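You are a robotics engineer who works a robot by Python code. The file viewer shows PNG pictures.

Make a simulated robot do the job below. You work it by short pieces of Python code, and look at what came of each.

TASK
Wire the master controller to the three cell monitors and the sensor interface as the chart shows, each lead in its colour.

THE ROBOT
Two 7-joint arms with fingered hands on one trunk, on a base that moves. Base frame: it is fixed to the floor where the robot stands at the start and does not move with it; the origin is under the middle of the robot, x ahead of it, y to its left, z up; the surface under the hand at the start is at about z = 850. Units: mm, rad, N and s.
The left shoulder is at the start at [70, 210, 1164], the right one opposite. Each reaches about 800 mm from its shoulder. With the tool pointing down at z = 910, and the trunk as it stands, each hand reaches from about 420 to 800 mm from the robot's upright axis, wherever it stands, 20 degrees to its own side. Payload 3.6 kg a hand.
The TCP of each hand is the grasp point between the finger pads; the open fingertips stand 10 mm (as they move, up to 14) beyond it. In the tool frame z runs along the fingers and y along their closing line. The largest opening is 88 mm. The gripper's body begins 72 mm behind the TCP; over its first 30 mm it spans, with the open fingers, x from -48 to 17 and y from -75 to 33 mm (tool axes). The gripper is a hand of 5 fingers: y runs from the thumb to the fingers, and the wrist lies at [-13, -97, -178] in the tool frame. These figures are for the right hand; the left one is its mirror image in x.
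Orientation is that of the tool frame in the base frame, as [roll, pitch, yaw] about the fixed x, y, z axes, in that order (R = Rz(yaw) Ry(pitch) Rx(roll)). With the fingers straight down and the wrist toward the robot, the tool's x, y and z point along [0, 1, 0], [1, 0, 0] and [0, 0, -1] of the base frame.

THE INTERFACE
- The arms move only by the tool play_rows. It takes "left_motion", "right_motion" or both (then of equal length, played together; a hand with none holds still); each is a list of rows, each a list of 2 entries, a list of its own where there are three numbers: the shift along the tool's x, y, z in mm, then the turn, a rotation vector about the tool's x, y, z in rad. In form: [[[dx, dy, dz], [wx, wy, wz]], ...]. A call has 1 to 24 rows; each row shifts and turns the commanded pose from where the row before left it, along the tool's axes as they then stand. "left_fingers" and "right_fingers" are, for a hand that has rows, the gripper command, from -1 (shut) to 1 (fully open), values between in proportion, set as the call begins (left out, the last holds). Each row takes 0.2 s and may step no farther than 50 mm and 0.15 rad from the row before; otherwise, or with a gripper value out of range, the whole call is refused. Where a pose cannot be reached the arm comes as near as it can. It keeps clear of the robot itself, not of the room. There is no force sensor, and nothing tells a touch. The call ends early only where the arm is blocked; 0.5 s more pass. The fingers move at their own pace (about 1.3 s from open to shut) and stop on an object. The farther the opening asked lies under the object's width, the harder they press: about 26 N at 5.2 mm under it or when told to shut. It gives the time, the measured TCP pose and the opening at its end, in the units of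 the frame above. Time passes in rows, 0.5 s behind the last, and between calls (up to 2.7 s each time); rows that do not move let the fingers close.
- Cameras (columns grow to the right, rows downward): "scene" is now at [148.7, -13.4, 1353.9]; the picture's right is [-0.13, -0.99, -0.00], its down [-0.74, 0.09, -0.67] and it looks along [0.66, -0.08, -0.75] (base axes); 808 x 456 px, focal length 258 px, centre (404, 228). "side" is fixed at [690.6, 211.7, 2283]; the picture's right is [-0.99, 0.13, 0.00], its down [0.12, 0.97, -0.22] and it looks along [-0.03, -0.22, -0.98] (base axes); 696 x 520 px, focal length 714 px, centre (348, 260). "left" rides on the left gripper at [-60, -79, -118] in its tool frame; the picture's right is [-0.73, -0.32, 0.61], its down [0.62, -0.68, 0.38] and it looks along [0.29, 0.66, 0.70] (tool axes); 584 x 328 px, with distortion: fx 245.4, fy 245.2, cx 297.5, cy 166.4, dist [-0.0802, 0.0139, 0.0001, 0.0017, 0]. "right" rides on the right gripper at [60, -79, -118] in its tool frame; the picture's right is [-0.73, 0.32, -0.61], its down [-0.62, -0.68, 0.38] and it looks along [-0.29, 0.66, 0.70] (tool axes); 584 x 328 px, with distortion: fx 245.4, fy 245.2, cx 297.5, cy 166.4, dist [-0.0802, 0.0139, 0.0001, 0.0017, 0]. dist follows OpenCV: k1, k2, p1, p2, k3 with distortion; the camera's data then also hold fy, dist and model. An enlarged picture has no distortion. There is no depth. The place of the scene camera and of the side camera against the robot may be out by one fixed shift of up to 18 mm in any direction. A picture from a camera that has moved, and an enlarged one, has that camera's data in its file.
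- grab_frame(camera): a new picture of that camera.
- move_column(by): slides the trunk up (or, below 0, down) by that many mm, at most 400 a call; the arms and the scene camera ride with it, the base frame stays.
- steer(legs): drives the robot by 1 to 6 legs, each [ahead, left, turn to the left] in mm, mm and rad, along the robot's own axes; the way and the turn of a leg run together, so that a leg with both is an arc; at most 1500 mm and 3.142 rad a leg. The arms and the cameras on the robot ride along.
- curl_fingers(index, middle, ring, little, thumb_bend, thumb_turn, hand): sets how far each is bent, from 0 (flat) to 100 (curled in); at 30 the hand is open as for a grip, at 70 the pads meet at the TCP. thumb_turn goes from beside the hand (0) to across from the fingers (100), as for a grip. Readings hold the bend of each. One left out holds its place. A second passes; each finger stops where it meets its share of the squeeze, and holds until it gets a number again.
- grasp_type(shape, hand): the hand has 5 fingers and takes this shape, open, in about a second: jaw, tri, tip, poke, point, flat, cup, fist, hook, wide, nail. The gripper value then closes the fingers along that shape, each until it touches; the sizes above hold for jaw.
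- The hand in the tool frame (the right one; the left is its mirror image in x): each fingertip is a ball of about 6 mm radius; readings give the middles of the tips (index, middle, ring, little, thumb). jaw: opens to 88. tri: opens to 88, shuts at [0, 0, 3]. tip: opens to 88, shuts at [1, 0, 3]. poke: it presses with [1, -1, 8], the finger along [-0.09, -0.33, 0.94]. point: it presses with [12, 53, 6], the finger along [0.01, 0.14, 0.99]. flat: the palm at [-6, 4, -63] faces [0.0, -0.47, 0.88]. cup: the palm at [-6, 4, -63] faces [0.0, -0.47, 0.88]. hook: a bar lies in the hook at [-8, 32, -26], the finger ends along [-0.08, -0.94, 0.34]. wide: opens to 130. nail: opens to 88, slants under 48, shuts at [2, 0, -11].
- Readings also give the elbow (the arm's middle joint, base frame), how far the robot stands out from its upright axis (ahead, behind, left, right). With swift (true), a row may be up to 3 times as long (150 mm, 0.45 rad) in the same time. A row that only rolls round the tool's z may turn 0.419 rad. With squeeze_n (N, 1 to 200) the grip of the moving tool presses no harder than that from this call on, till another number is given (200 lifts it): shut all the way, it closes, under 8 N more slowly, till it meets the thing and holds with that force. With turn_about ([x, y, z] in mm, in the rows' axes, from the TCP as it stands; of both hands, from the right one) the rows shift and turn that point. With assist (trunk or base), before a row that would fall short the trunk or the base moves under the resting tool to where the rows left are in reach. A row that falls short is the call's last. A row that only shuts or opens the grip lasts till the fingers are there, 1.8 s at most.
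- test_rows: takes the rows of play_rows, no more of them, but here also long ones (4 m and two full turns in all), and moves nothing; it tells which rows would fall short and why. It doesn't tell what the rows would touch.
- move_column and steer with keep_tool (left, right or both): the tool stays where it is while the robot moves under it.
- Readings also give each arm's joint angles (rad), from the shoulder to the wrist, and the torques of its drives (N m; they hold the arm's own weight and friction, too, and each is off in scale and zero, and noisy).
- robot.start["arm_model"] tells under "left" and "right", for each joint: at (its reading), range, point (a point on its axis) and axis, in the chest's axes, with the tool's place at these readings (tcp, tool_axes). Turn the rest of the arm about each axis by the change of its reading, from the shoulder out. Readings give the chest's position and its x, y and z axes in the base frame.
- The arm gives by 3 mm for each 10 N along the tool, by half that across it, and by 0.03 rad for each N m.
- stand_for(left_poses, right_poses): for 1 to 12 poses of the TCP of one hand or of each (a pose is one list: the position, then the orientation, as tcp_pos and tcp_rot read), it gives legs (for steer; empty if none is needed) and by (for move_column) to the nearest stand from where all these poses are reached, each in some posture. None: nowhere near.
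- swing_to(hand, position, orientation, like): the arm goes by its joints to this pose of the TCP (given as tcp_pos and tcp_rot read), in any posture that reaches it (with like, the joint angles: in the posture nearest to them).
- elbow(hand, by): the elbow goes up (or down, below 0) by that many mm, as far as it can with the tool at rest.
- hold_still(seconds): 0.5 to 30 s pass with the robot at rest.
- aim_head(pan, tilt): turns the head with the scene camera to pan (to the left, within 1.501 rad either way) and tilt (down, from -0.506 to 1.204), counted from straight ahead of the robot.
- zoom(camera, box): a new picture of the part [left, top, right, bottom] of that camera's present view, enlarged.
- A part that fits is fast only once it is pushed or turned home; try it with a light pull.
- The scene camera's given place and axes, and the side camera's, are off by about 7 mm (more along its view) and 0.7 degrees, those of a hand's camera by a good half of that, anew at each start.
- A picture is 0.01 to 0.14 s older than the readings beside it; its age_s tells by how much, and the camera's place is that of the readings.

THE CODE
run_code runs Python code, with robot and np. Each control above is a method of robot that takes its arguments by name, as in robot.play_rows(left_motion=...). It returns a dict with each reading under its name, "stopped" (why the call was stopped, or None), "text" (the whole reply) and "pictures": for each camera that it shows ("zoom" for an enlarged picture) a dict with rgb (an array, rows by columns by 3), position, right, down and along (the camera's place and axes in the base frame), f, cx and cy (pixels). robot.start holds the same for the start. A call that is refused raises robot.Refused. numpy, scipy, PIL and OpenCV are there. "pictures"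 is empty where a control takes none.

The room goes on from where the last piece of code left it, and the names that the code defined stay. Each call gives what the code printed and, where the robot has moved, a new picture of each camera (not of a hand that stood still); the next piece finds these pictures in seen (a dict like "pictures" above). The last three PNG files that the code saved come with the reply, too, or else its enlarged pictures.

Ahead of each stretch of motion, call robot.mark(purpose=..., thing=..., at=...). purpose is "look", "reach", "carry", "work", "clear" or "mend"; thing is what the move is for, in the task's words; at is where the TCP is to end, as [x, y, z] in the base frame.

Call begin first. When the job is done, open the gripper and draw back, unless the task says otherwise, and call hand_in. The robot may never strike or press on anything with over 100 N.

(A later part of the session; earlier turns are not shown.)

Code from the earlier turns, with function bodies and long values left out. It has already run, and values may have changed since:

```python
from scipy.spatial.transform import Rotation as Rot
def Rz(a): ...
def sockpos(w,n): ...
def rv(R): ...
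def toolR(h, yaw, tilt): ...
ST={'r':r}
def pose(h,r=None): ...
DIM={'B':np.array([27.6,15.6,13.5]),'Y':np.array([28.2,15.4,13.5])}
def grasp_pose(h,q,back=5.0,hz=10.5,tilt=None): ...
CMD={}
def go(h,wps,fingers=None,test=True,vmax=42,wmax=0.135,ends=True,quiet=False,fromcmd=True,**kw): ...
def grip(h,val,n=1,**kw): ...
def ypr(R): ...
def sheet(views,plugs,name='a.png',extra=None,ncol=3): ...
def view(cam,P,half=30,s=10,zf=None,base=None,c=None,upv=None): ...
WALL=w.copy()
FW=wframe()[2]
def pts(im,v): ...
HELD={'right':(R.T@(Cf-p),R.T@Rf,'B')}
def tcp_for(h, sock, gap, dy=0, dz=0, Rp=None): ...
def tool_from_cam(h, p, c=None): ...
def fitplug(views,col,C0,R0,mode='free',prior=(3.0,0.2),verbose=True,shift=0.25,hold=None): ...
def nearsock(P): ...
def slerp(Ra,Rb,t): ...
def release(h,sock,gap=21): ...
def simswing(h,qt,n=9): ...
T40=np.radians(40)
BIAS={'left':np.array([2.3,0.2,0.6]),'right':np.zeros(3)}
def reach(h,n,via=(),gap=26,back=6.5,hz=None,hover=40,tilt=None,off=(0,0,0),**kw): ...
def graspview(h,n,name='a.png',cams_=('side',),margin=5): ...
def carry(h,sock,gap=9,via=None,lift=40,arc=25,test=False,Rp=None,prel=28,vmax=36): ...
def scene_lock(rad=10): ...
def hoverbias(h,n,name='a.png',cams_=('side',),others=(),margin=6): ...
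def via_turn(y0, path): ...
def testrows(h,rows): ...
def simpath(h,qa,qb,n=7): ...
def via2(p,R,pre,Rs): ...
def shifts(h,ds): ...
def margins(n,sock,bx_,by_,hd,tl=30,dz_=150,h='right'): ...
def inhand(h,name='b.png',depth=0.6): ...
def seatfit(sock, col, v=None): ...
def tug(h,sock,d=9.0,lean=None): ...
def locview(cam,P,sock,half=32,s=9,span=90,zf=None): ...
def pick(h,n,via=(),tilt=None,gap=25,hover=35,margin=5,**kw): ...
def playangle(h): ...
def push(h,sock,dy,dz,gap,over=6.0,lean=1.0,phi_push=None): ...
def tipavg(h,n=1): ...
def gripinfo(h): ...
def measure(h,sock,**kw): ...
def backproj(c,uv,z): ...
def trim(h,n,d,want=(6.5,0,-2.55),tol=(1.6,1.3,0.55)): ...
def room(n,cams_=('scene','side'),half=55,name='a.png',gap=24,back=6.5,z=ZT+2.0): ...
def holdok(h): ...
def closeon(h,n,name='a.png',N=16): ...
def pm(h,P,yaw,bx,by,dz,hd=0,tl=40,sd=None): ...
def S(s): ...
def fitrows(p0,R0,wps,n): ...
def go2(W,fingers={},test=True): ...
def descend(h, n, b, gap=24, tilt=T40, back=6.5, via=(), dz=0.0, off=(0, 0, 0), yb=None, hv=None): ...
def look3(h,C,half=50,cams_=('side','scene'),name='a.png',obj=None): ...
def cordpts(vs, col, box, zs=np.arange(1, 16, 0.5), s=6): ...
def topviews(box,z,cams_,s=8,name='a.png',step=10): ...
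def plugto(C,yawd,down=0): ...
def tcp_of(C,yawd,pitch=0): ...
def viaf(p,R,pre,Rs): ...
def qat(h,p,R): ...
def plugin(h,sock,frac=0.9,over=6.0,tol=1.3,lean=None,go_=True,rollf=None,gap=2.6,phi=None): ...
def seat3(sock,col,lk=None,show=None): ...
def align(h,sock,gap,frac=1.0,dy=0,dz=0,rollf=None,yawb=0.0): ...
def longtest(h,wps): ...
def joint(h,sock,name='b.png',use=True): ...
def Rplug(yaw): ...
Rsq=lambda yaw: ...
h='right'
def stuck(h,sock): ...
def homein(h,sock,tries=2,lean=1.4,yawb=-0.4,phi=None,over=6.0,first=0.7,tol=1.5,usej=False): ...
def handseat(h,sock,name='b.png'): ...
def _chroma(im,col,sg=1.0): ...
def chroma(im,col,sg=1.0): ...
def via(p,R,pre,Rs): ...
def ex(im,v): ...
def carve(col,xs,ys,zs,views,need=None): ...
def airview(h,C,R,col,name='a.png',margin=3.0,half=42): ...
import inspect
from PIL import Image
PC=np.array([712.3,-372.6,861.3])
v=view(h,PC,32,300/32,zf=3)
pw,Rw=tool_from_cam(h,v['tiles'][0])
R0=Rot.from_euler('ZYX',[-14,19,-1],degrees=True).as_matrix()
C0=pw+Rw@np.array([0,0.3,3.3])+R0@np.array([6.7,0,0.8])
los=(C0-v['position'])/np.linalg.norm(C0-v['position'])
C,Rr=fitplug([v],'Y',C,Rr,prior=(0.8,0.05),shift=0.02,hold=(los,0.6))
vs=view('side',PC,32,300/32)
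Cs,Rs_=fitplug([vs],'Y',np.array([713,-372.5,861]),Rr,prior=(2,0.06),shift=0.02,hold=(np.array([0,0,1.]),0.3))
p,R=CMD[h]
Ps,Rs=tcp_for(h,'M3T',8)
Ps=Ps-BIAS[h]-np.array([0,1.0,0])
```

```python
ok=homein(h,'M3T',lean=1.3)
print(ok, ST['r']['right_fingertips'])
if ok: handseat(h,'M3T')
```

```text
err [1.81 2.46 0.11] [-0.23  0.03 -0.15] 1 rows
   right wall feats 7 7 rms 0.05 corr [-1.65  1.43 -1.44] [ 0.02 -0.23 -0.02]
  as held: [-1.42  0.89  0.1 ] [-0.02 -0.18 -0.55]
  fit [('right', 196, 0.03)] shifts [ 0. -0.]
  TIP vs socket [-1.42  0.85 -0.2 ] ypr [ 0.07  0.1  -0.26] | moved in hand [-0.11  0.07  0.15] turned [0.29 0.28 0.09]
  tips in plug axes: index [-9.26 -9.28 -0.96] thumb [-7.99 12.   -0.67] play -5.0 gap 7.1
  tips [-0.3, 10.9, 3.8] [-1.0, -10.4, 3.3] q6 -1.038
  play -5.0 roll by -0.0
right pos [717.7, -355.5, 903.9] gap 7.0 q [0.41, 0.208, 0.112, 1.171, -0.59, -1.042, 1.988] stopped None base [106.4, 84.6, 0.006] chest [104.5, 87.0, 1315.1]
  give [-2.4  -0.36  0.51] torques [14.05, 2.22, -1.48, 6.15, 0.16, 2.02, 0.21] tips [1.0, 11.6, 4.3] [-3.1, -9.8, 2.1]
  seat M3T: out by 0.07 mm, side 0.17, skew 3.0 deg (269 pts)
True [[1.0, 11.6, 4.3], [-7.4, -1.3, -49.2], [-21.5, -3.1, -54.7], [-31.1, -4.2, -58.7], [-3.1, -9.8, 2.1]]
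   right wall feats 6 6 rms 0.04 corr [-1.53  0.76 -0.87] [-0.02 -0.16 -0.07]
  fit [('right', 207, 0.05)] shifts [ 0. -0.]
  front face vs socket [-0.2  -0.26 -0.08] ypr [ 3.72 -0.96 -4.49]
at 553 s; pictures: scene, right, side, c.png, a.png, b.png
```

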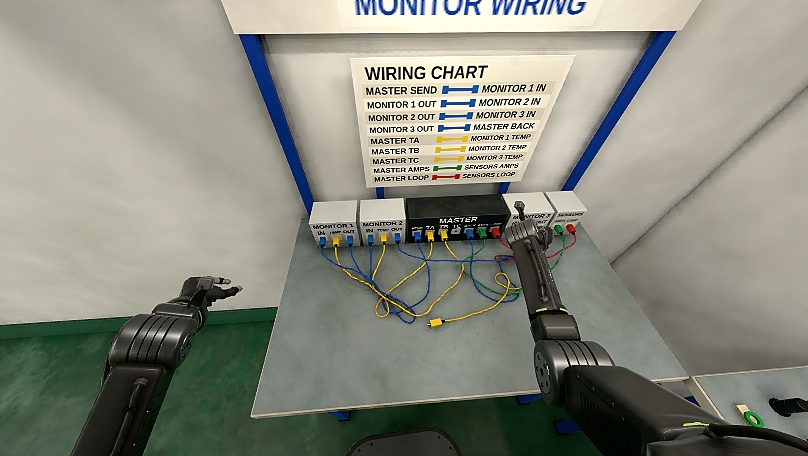

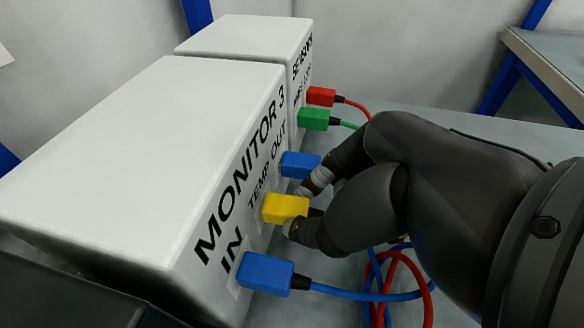

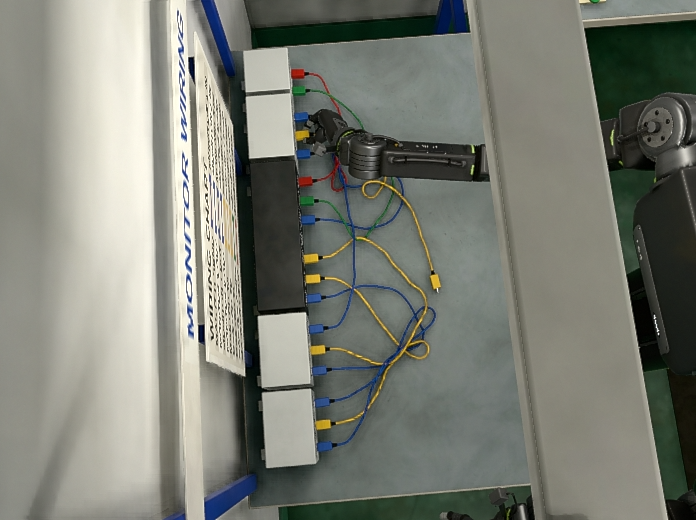

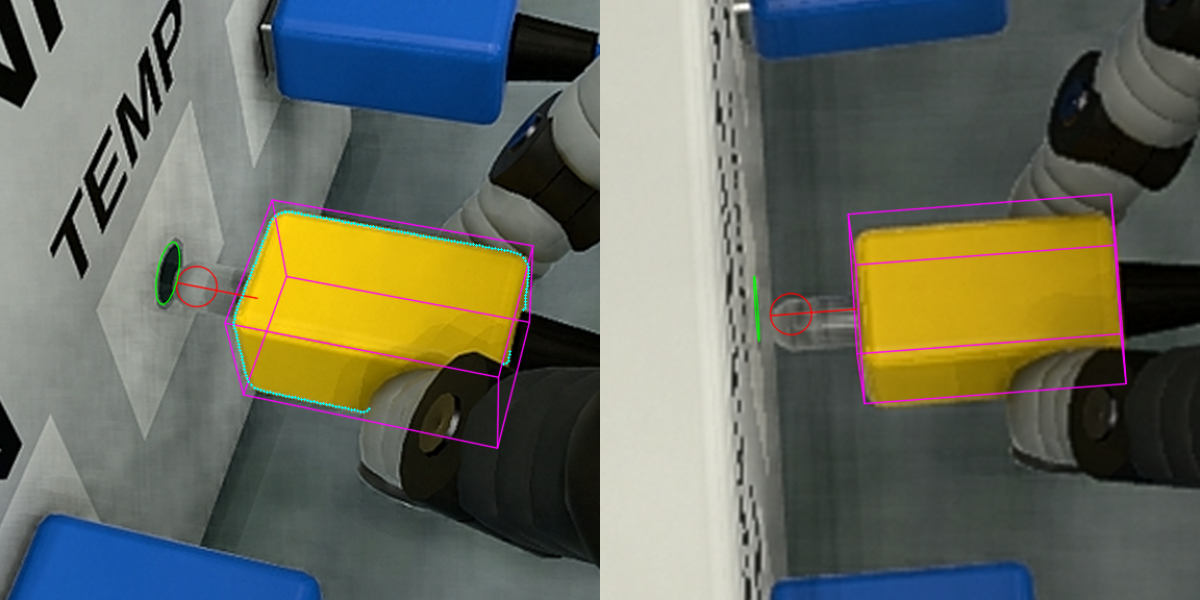

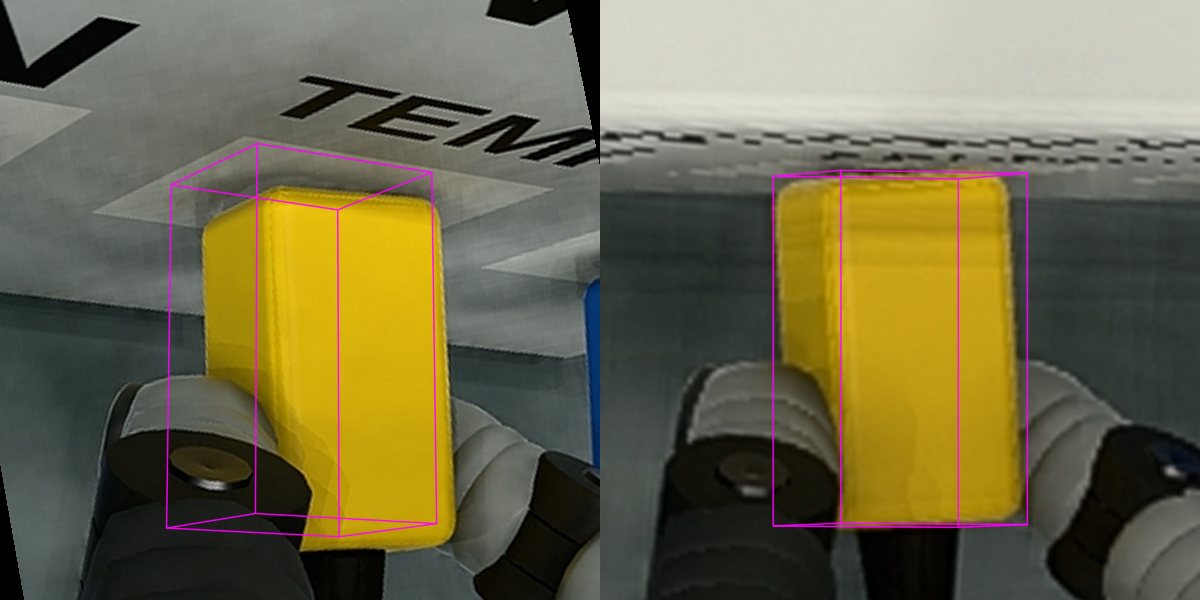

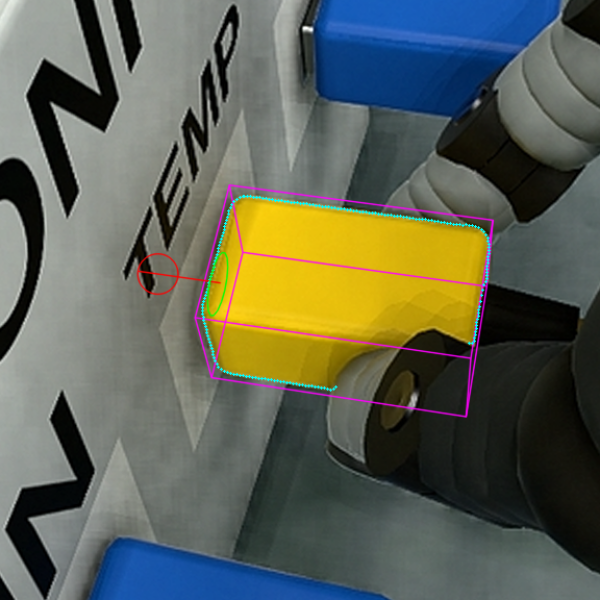

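```python
p0_=pose(h)[0]
x=tug(h,'M3T',d=8.5,lean=0.6)
print(pose(h)[0]-p0_, CMD[h][0]-pose(h)[0], ST['r']['right_fingertips'])
handseat(h,'M3T')
seatfit('M3OUT','B')
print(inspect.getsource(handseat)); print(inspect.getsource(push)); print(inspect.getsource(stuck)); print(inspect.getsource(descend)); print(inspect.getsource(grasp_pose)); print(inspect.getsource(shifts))
```

```text
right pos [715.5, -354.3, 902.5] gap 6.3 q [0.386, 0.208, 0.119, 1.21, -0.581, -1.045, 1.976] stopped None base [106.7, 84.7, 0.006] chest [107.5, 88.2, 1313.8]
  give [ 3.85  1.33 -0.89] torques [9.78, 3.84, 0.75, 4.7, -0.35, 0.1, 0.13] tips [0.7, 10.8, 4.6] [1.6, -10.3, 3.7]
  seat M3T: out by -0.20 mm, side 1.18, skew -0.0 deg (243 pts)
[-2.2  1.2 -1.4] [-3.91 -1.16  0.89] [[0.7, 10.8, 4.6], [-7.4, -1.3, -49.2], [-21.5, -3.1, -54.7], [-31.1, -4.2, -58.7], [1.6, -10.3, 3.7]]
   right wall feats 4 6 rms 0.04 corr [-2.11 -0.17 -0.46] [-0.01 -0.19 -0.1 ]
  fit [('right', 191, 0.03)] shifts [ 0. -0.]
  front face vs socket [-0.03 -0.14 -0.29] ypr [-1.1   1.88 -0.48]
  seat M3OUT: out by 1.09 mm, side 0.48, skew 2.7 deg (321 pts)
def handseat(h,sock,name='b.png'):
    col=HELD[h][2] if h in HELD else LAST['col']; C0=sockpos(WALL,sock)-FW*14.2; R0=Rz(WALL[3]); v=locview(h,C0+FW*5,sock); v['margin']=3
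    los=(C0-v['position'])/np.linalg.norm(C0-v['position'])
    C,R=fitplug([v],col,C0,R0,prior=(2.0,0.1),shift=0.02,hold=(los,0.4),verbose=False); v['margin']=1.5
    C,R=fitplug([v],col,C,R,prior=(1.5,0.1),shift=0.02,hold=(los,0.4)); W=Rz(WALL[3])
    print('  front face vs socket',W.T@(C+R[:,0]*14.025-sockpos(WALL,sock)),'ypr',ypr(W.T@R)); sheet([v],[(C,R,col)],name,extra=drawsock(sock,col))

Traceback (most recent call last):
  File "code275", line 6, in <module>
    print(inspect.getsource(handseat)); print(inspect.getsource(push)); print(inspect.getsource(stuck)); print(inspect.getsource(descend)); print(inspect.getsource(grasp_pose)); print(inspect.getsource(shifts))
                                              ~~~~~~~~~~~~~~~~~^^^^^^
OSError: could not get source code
at 554 s; pictures: scene, side, c.png, b.png
```

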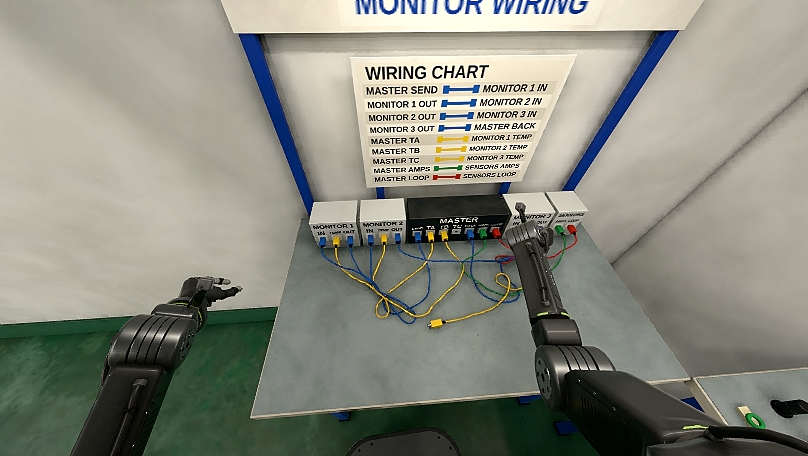

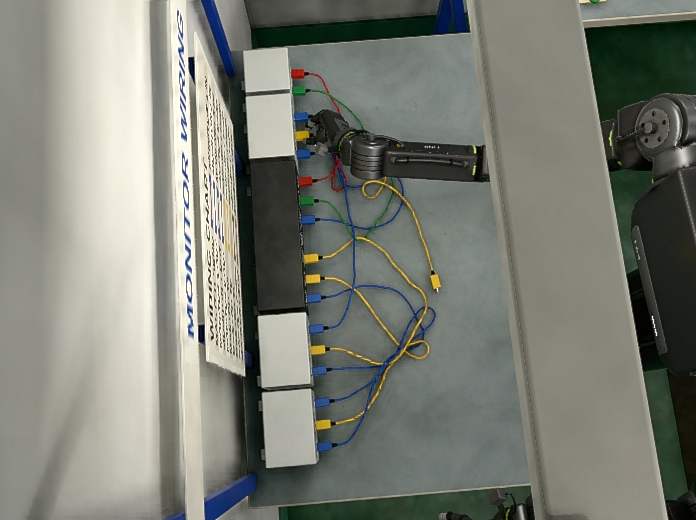

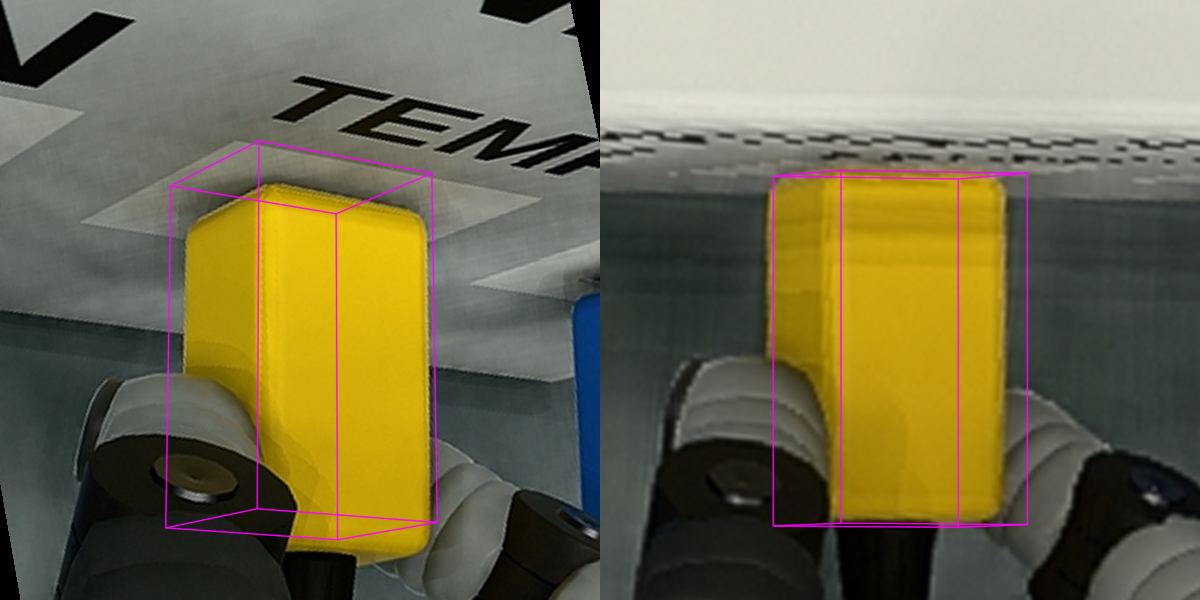

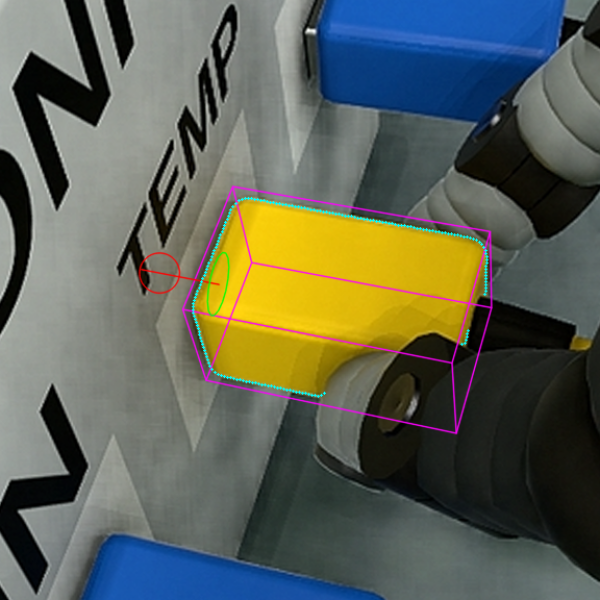

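```python
print(DIM['B'])
via=release(h,'M3T',gap=DIM['B'][1]+4.5)
p,R=CMD[h]
W=Rz(WALL[3]); Cb=sockpos(WALL,'M3OUT')-FW*15.2
Rg=toolR(h,WALL[3]+np.radians(1.5),T40); bb=np.array([1.8,2.4,-0.3])
Pg=Cb-FW*6.5+[0,0,1.4]
robot.mark(purpose='mend',thing='blue plug in MONITOR 3 OUT',at=Pg.tolist())
Pg=Pg-bb
wps=[(p-FW*5+[0,0,20],R),((p+Pg)/2-FW*9+[0,0,30],slerp(R,Rg,0.5)),(Pg-FW*5+[0,0,20],Rg),(Pg,Rg)]
print(p,Pg,np.degrees(rv(Rg@R.T)))
r=go(h,wps,vmax=16)
v=locview(h,Cb+FW*3,'M3OUT'); v['margin']=3
los=(Cb-v['position'])/np.linalg.norm(Cb-v['position'])
C,Rr=fitplug([v],'B',Cb,W,prior=(2.0,0.1),shift=0.02,hold=(los,0.4),verbose=False); v['margin']=1.5
C,Rr=fitplug([v],'B',C,Rr,prior=(1.5,0.1),shift=0.02,hold=(los,0.4))
pw,Rw=tool_from_cam(h,v['base'],v['c'])
print('front face',W.T@(C+Rr[:,0]*14.025-sockpos(WALL,'M3OUT')),'ypr',ypr(W.T@Rr),'plug-TCP',W.T@(C-pw))
sheet([v,view('side',Cb,30,10)],[(C,Rr,'B')],'a.png',extra=pts)
seatfit('M3T','Y'); seatfit('M3OUT','B')
```

```text
[28.05 16.1  14.2 ]
released gap 23.3 [713.0, -355.8, 904.1]
[ 713.09 -355.53  903.39] [ 715.59 -397.66  902.43] [-0.81  0.23  7.17]
right pos [716.5, -397.1, 902.9] gap 23.3 q [0.384, 0.319, 0.134, 1.145, -0.412, -0.897, 1.831] stopped None base [106.5, 84.7, 0.006] chest [107.4, 87.2, 1314.7]
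  err [0.91 0.56 0.47] [ 0.2   0.12 -0.21] 7 rows
   right wall feats 4 6 rms 0.08 corr [-1.83  0.04  0.1 ] [-0.02 -0.12 -0.13]
  fit [('right', 194, 0.05)] shifts [ 0. -0.]
front face [-0.96 -0.46 -0.73] ypr [ 3.68 -2.02 -2.18] plug-TCP [ 6.26  0.19 -2.86]
  seat M3T: out by -0.12 mm, side 1.05, skew 0.2 deg (302 pts)
  seat M3OUT: out by 1.07 mm, side 0.50, skew 2.9 deg (284 pts)
at 557 s; pictures: scene, right, side, a.png
```

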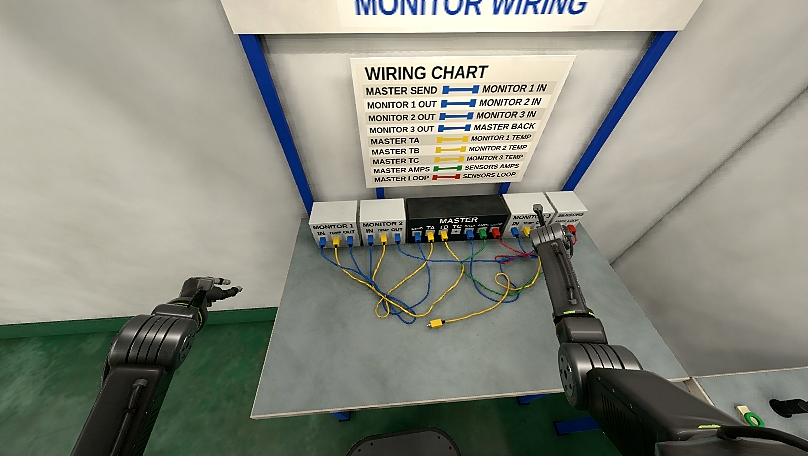

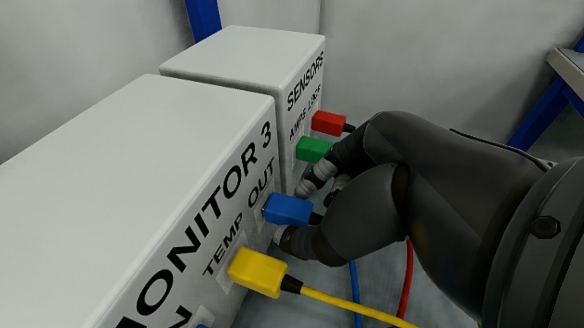

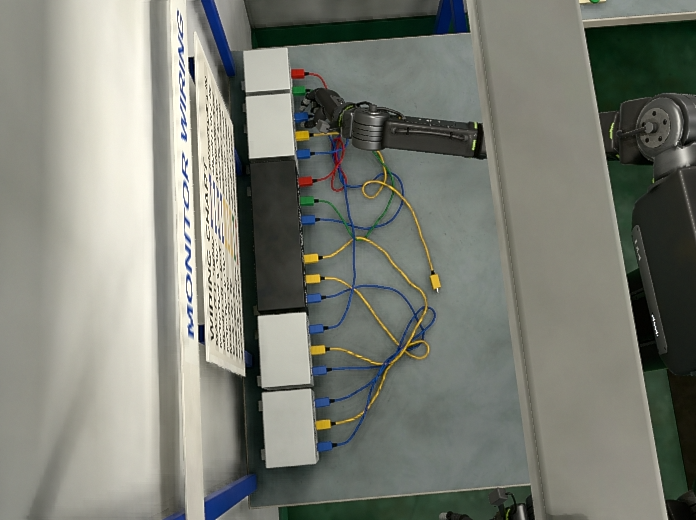

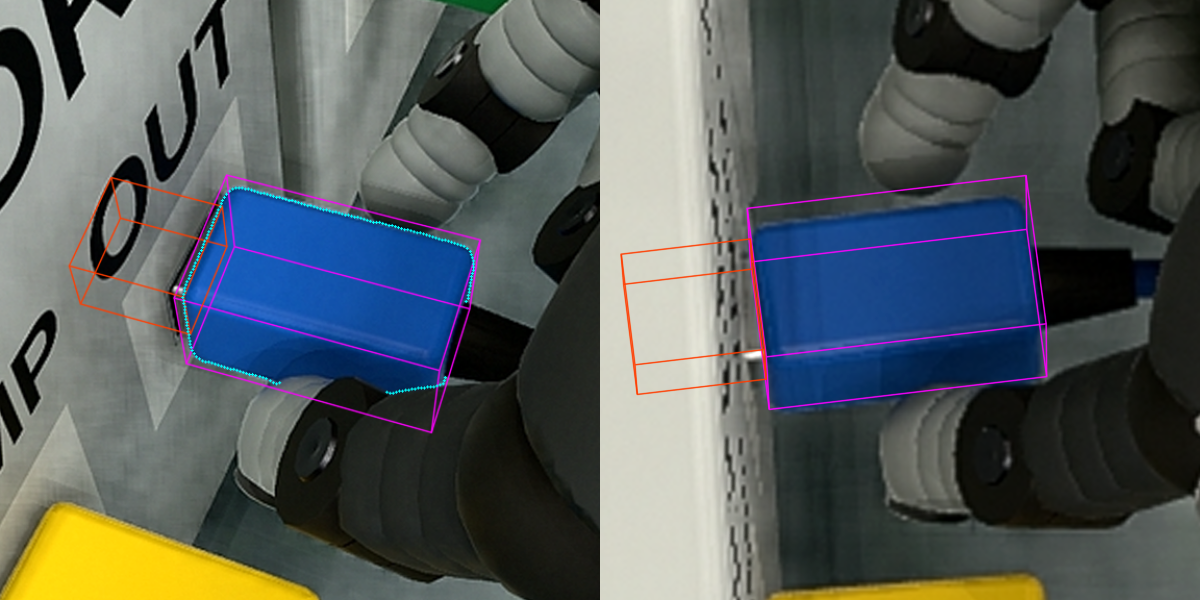

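```python
p,R=CMD[h]; go(h,[(p+[0,0,-0.9],R)],quiet=True)
r=grip(h,-1,n=2,squeeze_n=20)
HELD[h]=(Rw.T@(C-pw+[0,0,0.9]),Rw.T@Rr,'B'); gripinfo(h)
robot.mark(purpose='work',thing='blue plug in MONITOR 3 OUT',at=(pose(h)[0]+FW*1.2).tolist())
shifts(h,[[0.5,1.6,0.9],[2.6,0.8,0.2],[2.4,0.5,0],[1.5,0.2,0]])
seatfit('M3OUT','B'); handseat(h,'M3OUT')
```

```text
err [ 0.21  0.26 -0.83] [ 0.16  0.23 -0.3 ] 1 rows
gap 10.4 tips [1.5, 10.8, 3.0] [-0.7, -10.5, 1.7] pos [715.8, -397.1, 900.4] None
  tips in plug axes: index [ -3.61 -10.72   0.3 ] thumb [-5.25 10.66  0.84] play -3.3 gap 10.4
right pos [718.9, -395.9, 902.2] gap 10.6 q [0.405, 0.314, 0.129, 1.117, -0.424, -0.89, 1.836] stopped None base [106.4, 84.6, 0.006] chest [104.3, 87.6, 1315.0]
  give [-3.77 -1.2  -0.43] torques [14.55, 3.54, -1.24, 6.78, 0.33, 2.28, 0.21] tips [-0.2, 11.5, 3.0] [-1.3, -10.6, 1.8]
  seat M3OUT: out by 0.17 mm, side 0.10, skew 3.8 deg (248 pts)
   right wall feats 6 5 rms 0.04 corr [ 0.26  0.39 -1.24] [-0.05 -0.01 -0.03]
  fit [('right', 188, 0.05)] shifts [0. 0.]
  front face vs socket [-0.26 -0.49 -0.33] ypr [ 3.47  0.53 -2.73]
at 560 s; pictures: scene, right, side, b.png
```

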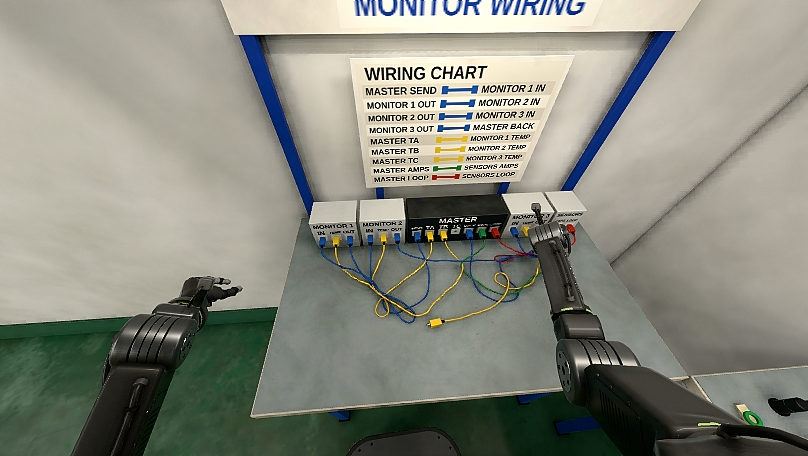

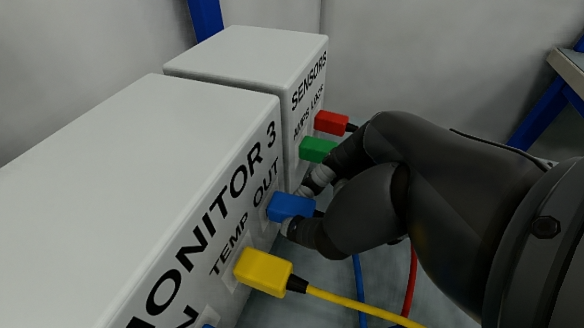

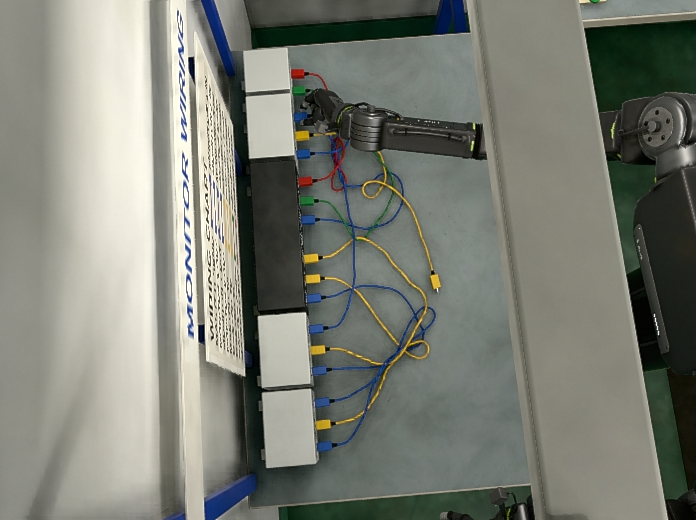

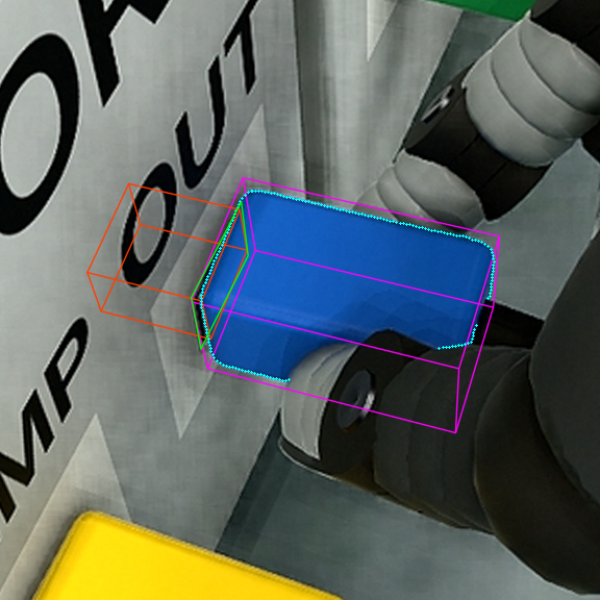

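```python
shifts(h,[[0.3,1.2,0],[0.3,0.9,0]])
seatfit('M3OUT','B'); handseat(h,'M3OUT')
```

```text
right pos [719.5, -395.2, 901.6] gap 10.9 q [0.405, 0.311, 0.129, 1.117, -0.429, -0.892, 1.84] stopped None base [106.5, 84.6, 0.006] chest [104.2, 87.4, 1315.0]
  give [-3.8  -2.57 -1.03] torques [15.48, 2.54, -1.69, 7.49, 0.3, 2.62, 0.31] tips [-0.2, 11.7, 2.6] [0.2, -11.4, 2.0]
  seat M3OUT: out by -0.23 mm, side 1.12, skew 1.2 deg (252 pts)
   right wall feats 6 6 rms 0.05 corr [-1.13  0.1  -0.21] [-0.04 -0.18 -0.1 ]
  fit [('right', 184, 0.04)] shifts [0. 0.]
  front face vs socket [ 0.18 -0.12 -0.39] ypr [ 0.61  0.58 -1.12]
at 561 s; pictures: scene, side, b.png
```

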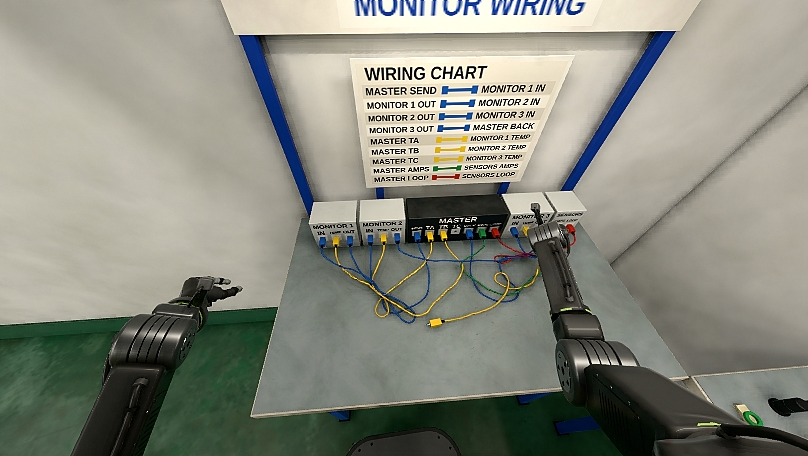

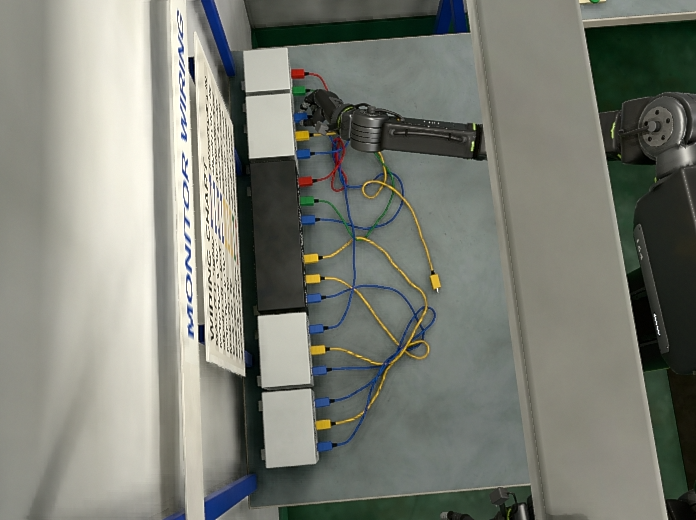

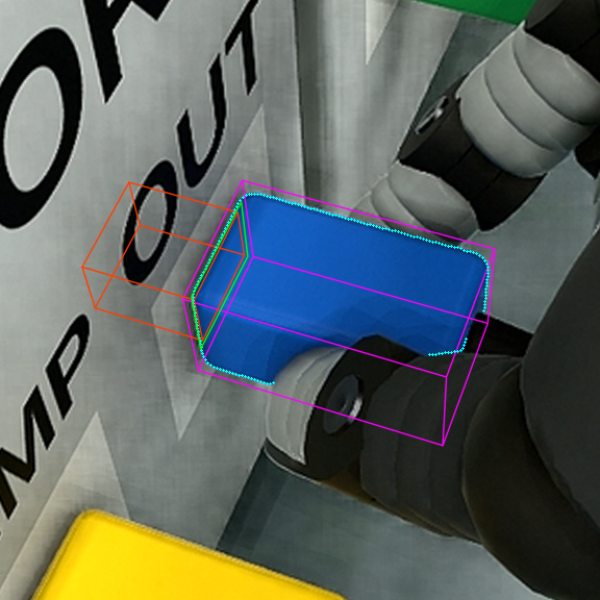

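```python
x=tug(h,'M3OUT',d=10,lean=3.0)
handseat(h,'M3OUT')
for s_,c_ in [('M3T','Y'),('M3IN','B'),('SA','G'),('SL','R'),('LOOP','R')]: seatfit(s_,c_)
```

```text
right pos [716.9, -395.7, 901.1] gap 10.8 q [0.374, 0.314, 0.138, 1.159, -0.417, -0.894, 1.831] stopped None base [106.7, 84.6, 0.006] chest [108.2, 86.1, 1313.6]
  give [ 3.62 -0.19 -1.53] torques [8.48, 4.83, 0.82, 4.02, -0.04, 0.02, 0.0] tips [1.1, 11.1, 3.7] [1.9, -11.2, 1.7]
  seat M3OUT: out by -0.25 mm, side 1.52, skew 0.3 deg (252 pts)
   right wall feats 5 6 rms 0.05 corr [-2.46  0.79  0.33] [-0.04 -0.18 -0.12]
  fit [('right', 181, 0.04)] shifts [0. 0.]
  front face vs socket [ 0.14  0.04 -0.41] ypr [-0.29  0.33 -0.31]
  seat M3T: out by -0.13 mm, side 1.05, skew 0.3 deg (302 pts)
  seat M3IN: out by -0.28 mm, side 1.23, skew 0.3 deg (321 pts)
  seat SA: out by 0.00 mm, side 1.71, skew -0.4 deg (321 pts)
  seat SL: out by 0.22 mm, side 2.77, skew -3.1 deg (327 pts)
  seat LOOP: out by -0.05 mm, side 0.20, skew 2.1 deg (321 pts)
at 562 s; pictures: scene, side, c.png, b.png
```

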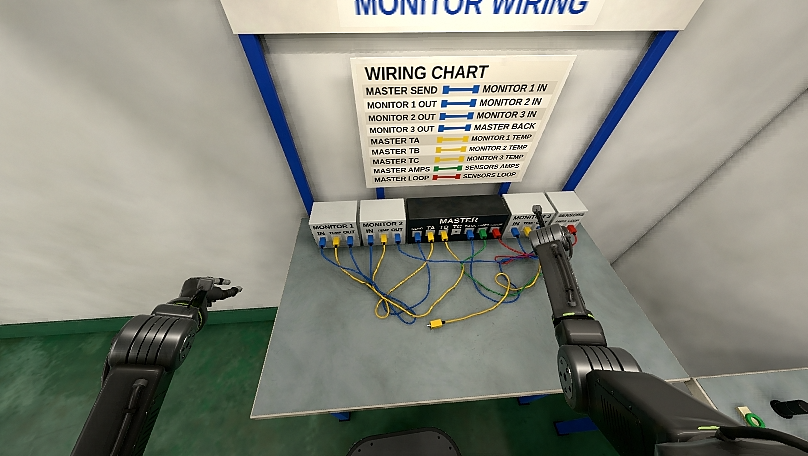

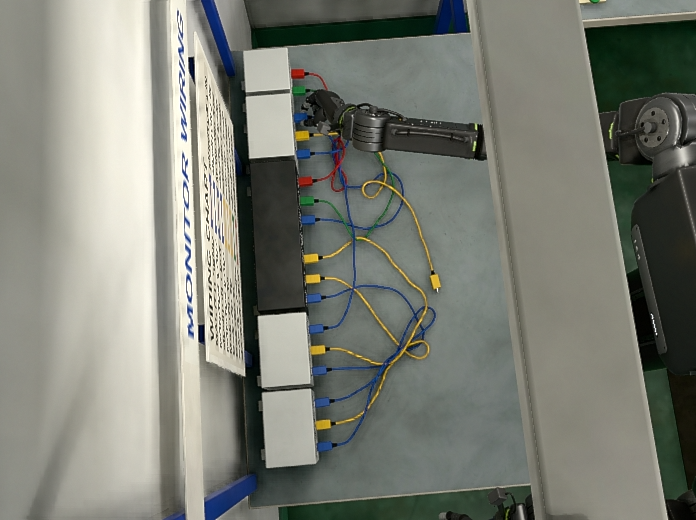

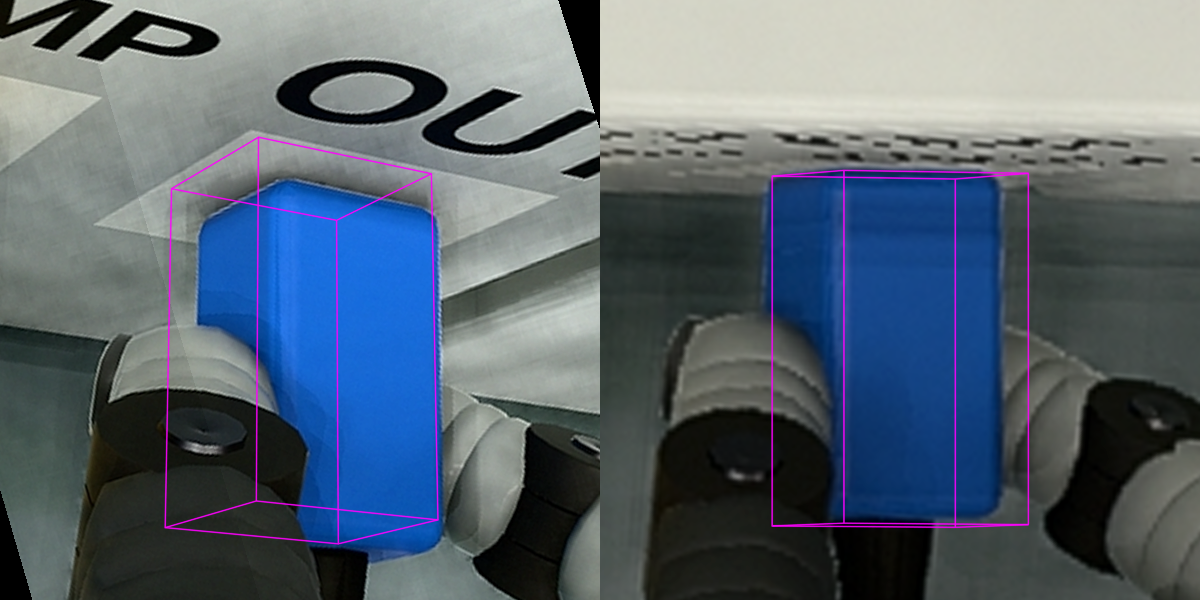

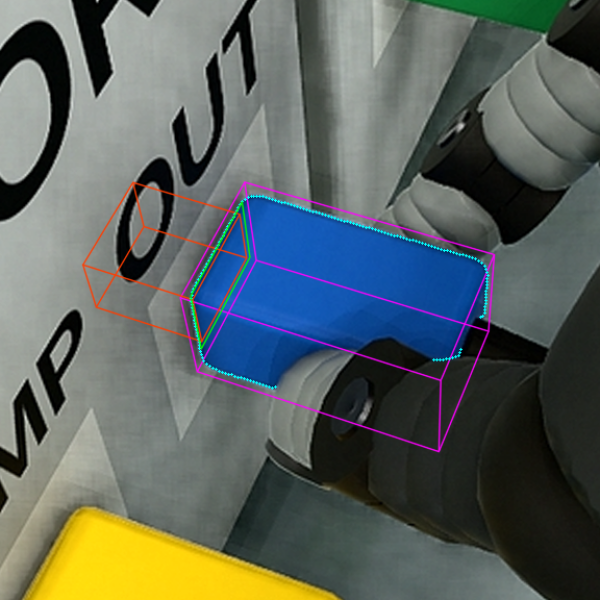

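```python
ALL=[('M1IN','B'),('M1T','Y'),('M1OUT','B'),('M2IN','B'),('M2T','Y'),('M2OUT','B'),('SEND','B'),('TA','Y'),('TB','Y'),('BACK','B'),('AMPS','G'),('LOOP','R'),('M3IN','B'),('M3T','Y'),('M3OUT','B'),('SA','G'),('SL','R')]
for s_,c_ in ALL: seatfit(s_,c_)
vs=[view('side',sockpos(WALL,s_)-FW*18,30,10) for s_ in ('SL','SA','LOOP','AMPS','TA','TB')]
sheet(vs,[],'a.png')
vs=[locview(h,sockpos(WALL,s_)-FW*12,s_) for s_ in ('SL','SA')]
sheet(vs,[],'b.png')
```

```text
seat M1IN: out by -0.54 mm, side -0.90, skew 2.1 deg (295 pts)
  seat M1T: out by -0.34 mm, side -0.46, skew 1.5 deg (306 pts)
  seat M1OUT: out by 0.94 mm, side -1.40, skew 3.6 deg (302 pts)
  seat M2IN: out by 0.11 mm, side -0.80, skew 2.0 deg (299 pts)
  seat M2T: out by -0.29 mm, side -0.19, skew 0.3 deg (308 pts)
  seat M2OUT: out by -0.28 mm, side -0.49, skew 1.3 deg (307 pts)
  seat SEND: out by -0.22 mm, side -0.45, skew 2.0 deg (311 pts)
  seat TA: out by 0.32 mm, side 0.08, skew -0.5 deg (302 pts)
  seat TB: out by -0.30 mm, side -0.17, skew 1.9 deg (317 pts)
  seat BACK: out by -0.24 mm, side 0.94, skew -0.6 deg (321 pts)
  seat AMPS: out by 0.02 mm, side 1.47, skew -1.5 deg (326 pts)
  seat LOOP: out by -0.05 mm, side 0.20, skew 2.1 deg (321 pts)
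  seat M3IN: out by -0.27 mm, side 1.23, skew 0.3 deg (321 pts)
  seat M3T: out by -0.13 mm, side 1.05, skew 0.3 deg (301 pts)
  seat M3OUT: out by -0.25 mm, side 1.52, skew 0.3 deg (252 pts)
  seat SA: out by 0.00 mm, side 1.71, skew -0.4 deg (324 pts)
  seat SL: out by 0.22 mm, side 2.76, skew -3.1 deg (327 pts)
   right no wall lock 1
   right wall feats 3 6 rms 0.03 corr [-2.5   0.82  0.42] [-0.03 -0.18 -0.1 ]
at 562 s; pictures: a.png, b.png
```

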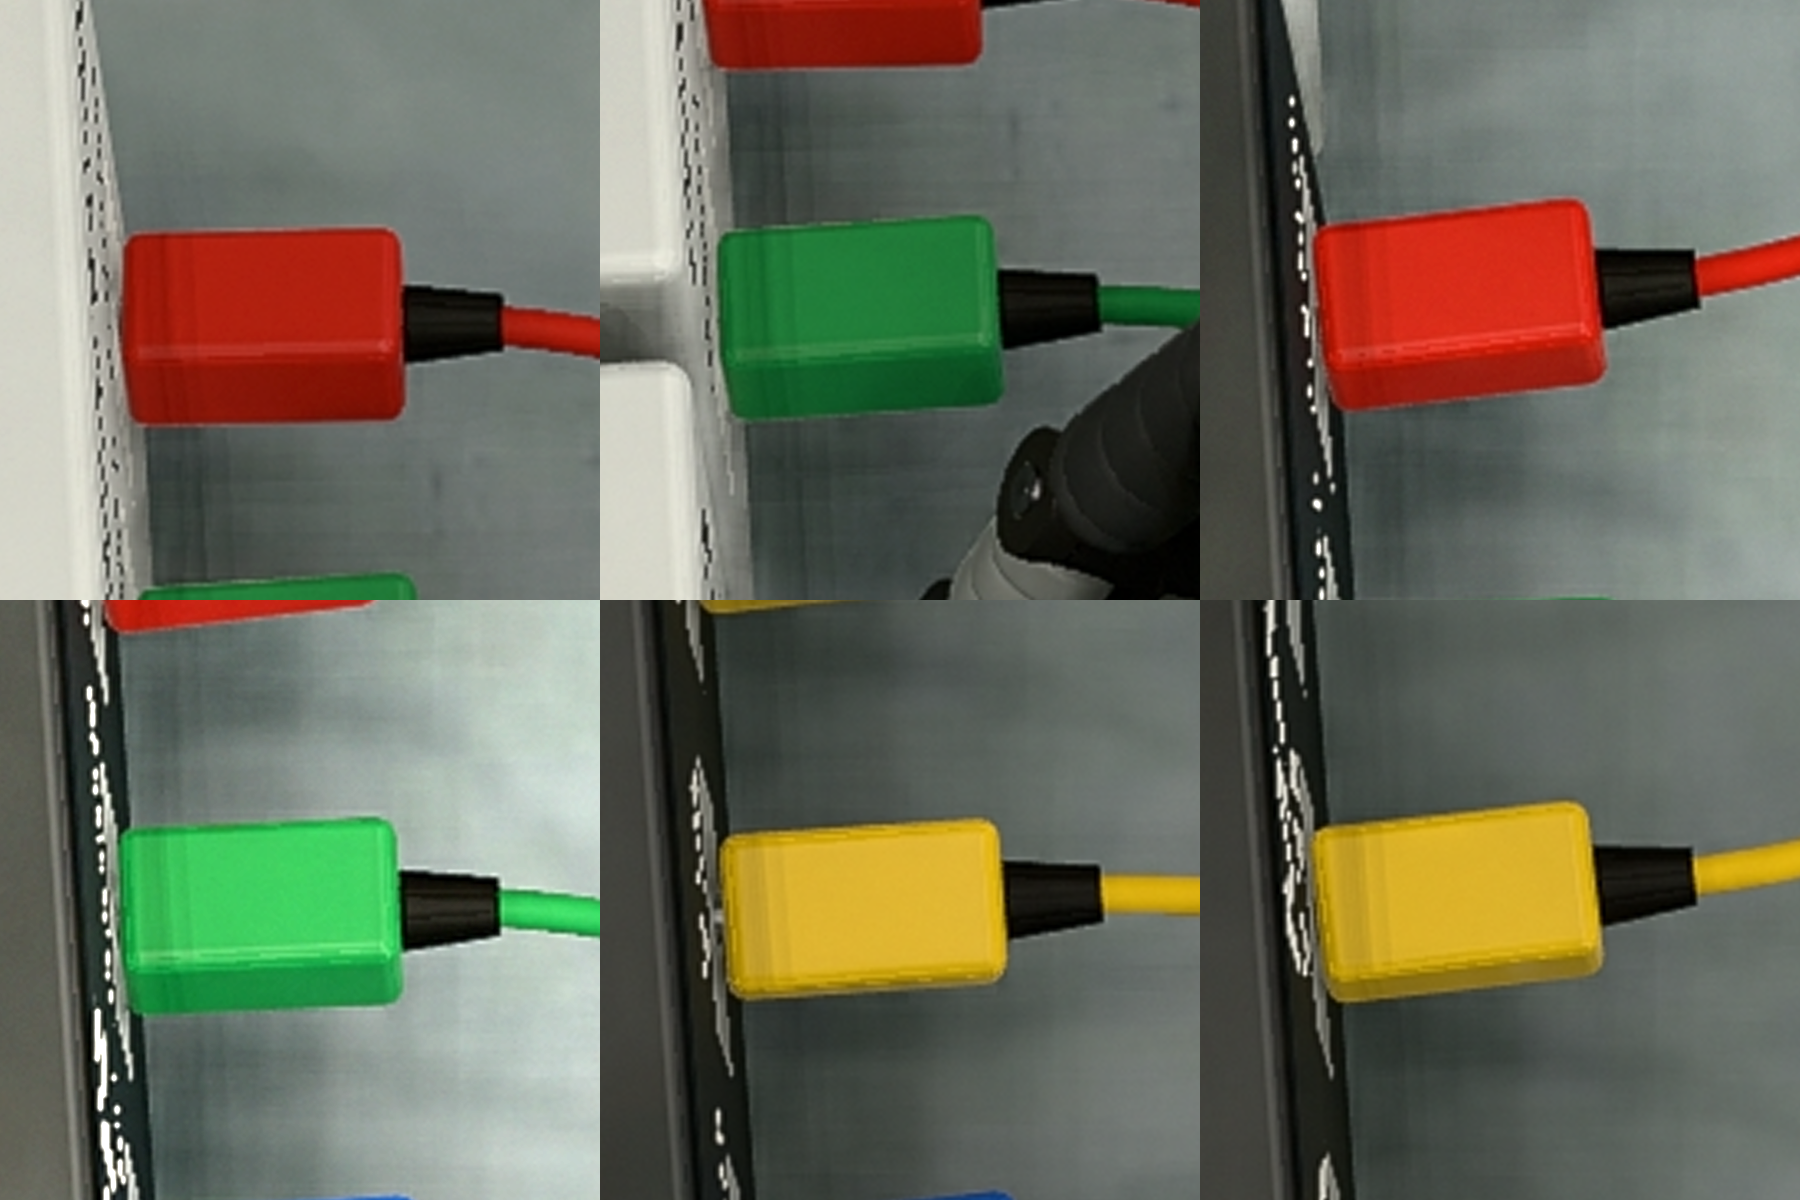

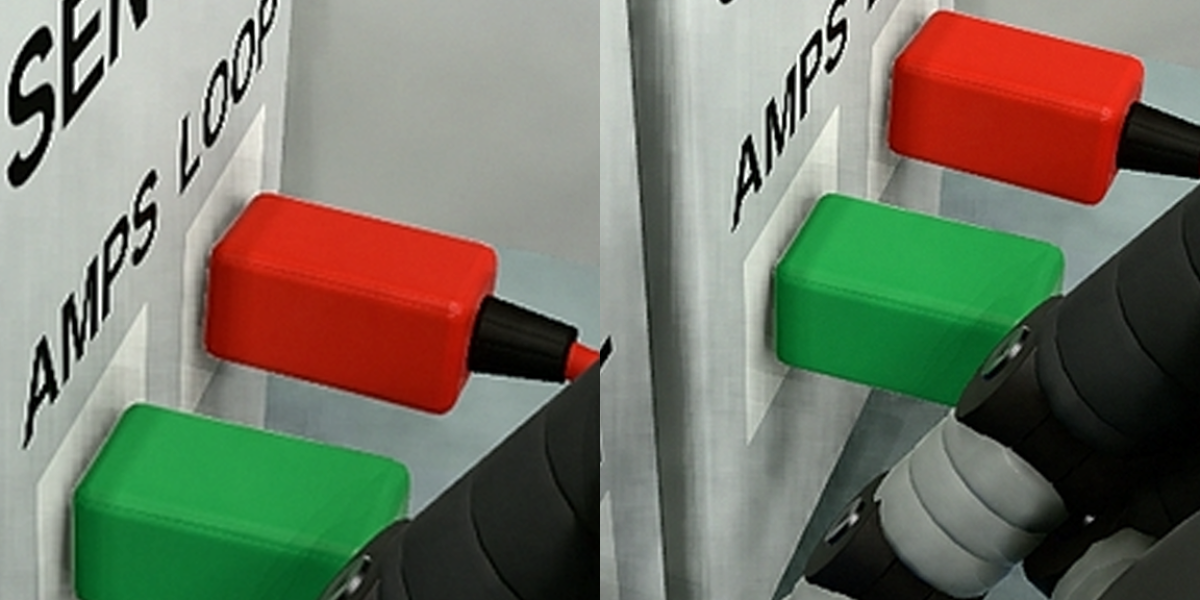

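```python
vs=[view('side',sockpos(WALL,s_)-FW*14,24,12.5) for s_ in ('M1IN','M1T','M1OUT','M2IN','M2T','M2OUT')]
sheet(vs,[],'a.png')
lk=scene_lock()
for s_,c_ in ALL[:12]: seat3(s_,c_,lk)
z=robot.zoom(camera='side',box=[280,140,480,470])
Image.fromarray(z['pictures']['zoom']['rgb']).save('b.png')
z=robot.zoom(camera='scene',box=[300,200,560,346])
Image.fromarray(z['pictures']['zoom']['rgb']).save('c.png')
```

```text
scene feats 31 rms 0.06 corr [ 0.09 -0.3  -0.24] [-0.02 -0.   -0.01]
M1IN front face vs socket [ 0.55 -0.15 -0.74] ypr [ 2.21 -0.38  1.52]
M1T front face vs socket [ 0.34 -0.14 -0.76] ypr [ 1.33 -0.37 -2.62]
M1OUT front face vs socket [-0.83 -0.4  -0.62] ypr [ 3.69 -1.99 -0.29]
M2IN front face vs socket [ 0.04 -0.16 -0.75] ypr [ 2.38 -1.96  0.33]
M2T front face vs socket [ 0.31 -0.06 -0.56] ypr [ 0.42  0.24 -1.94]
M2OUT front face vs socket [ 0.37 -0.43 -0.81] ypr [ 1.06 -0.4   0.42]
SEND front face vs socket [ 0.27 -0.18 -0.6 ] ypr [ 1.97 -0.06  1.18]
TA front face vs socket [-0.28  0.03 -0.9 ] ypr [-0.88  0.28 -7.59]
TB front face vs socket [ 0.32 -0.04 -0.5 ] ypr [ 1.72  0.21 -0.75]
BACK front face vs socket [ 0.24  0.36 -0.32] ypr [-0.47 -1.05  2.13]
AMPS front face vs socket [-0.01  0.48 -0.39] ypr [-1.69 -1.21  4.72]
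LOOP front face vs socket [-0.03  0.31 -0.  ] ypr [2.   0.29 1.31]
at 562 s; pictures: a.png, b.png, c.png
```

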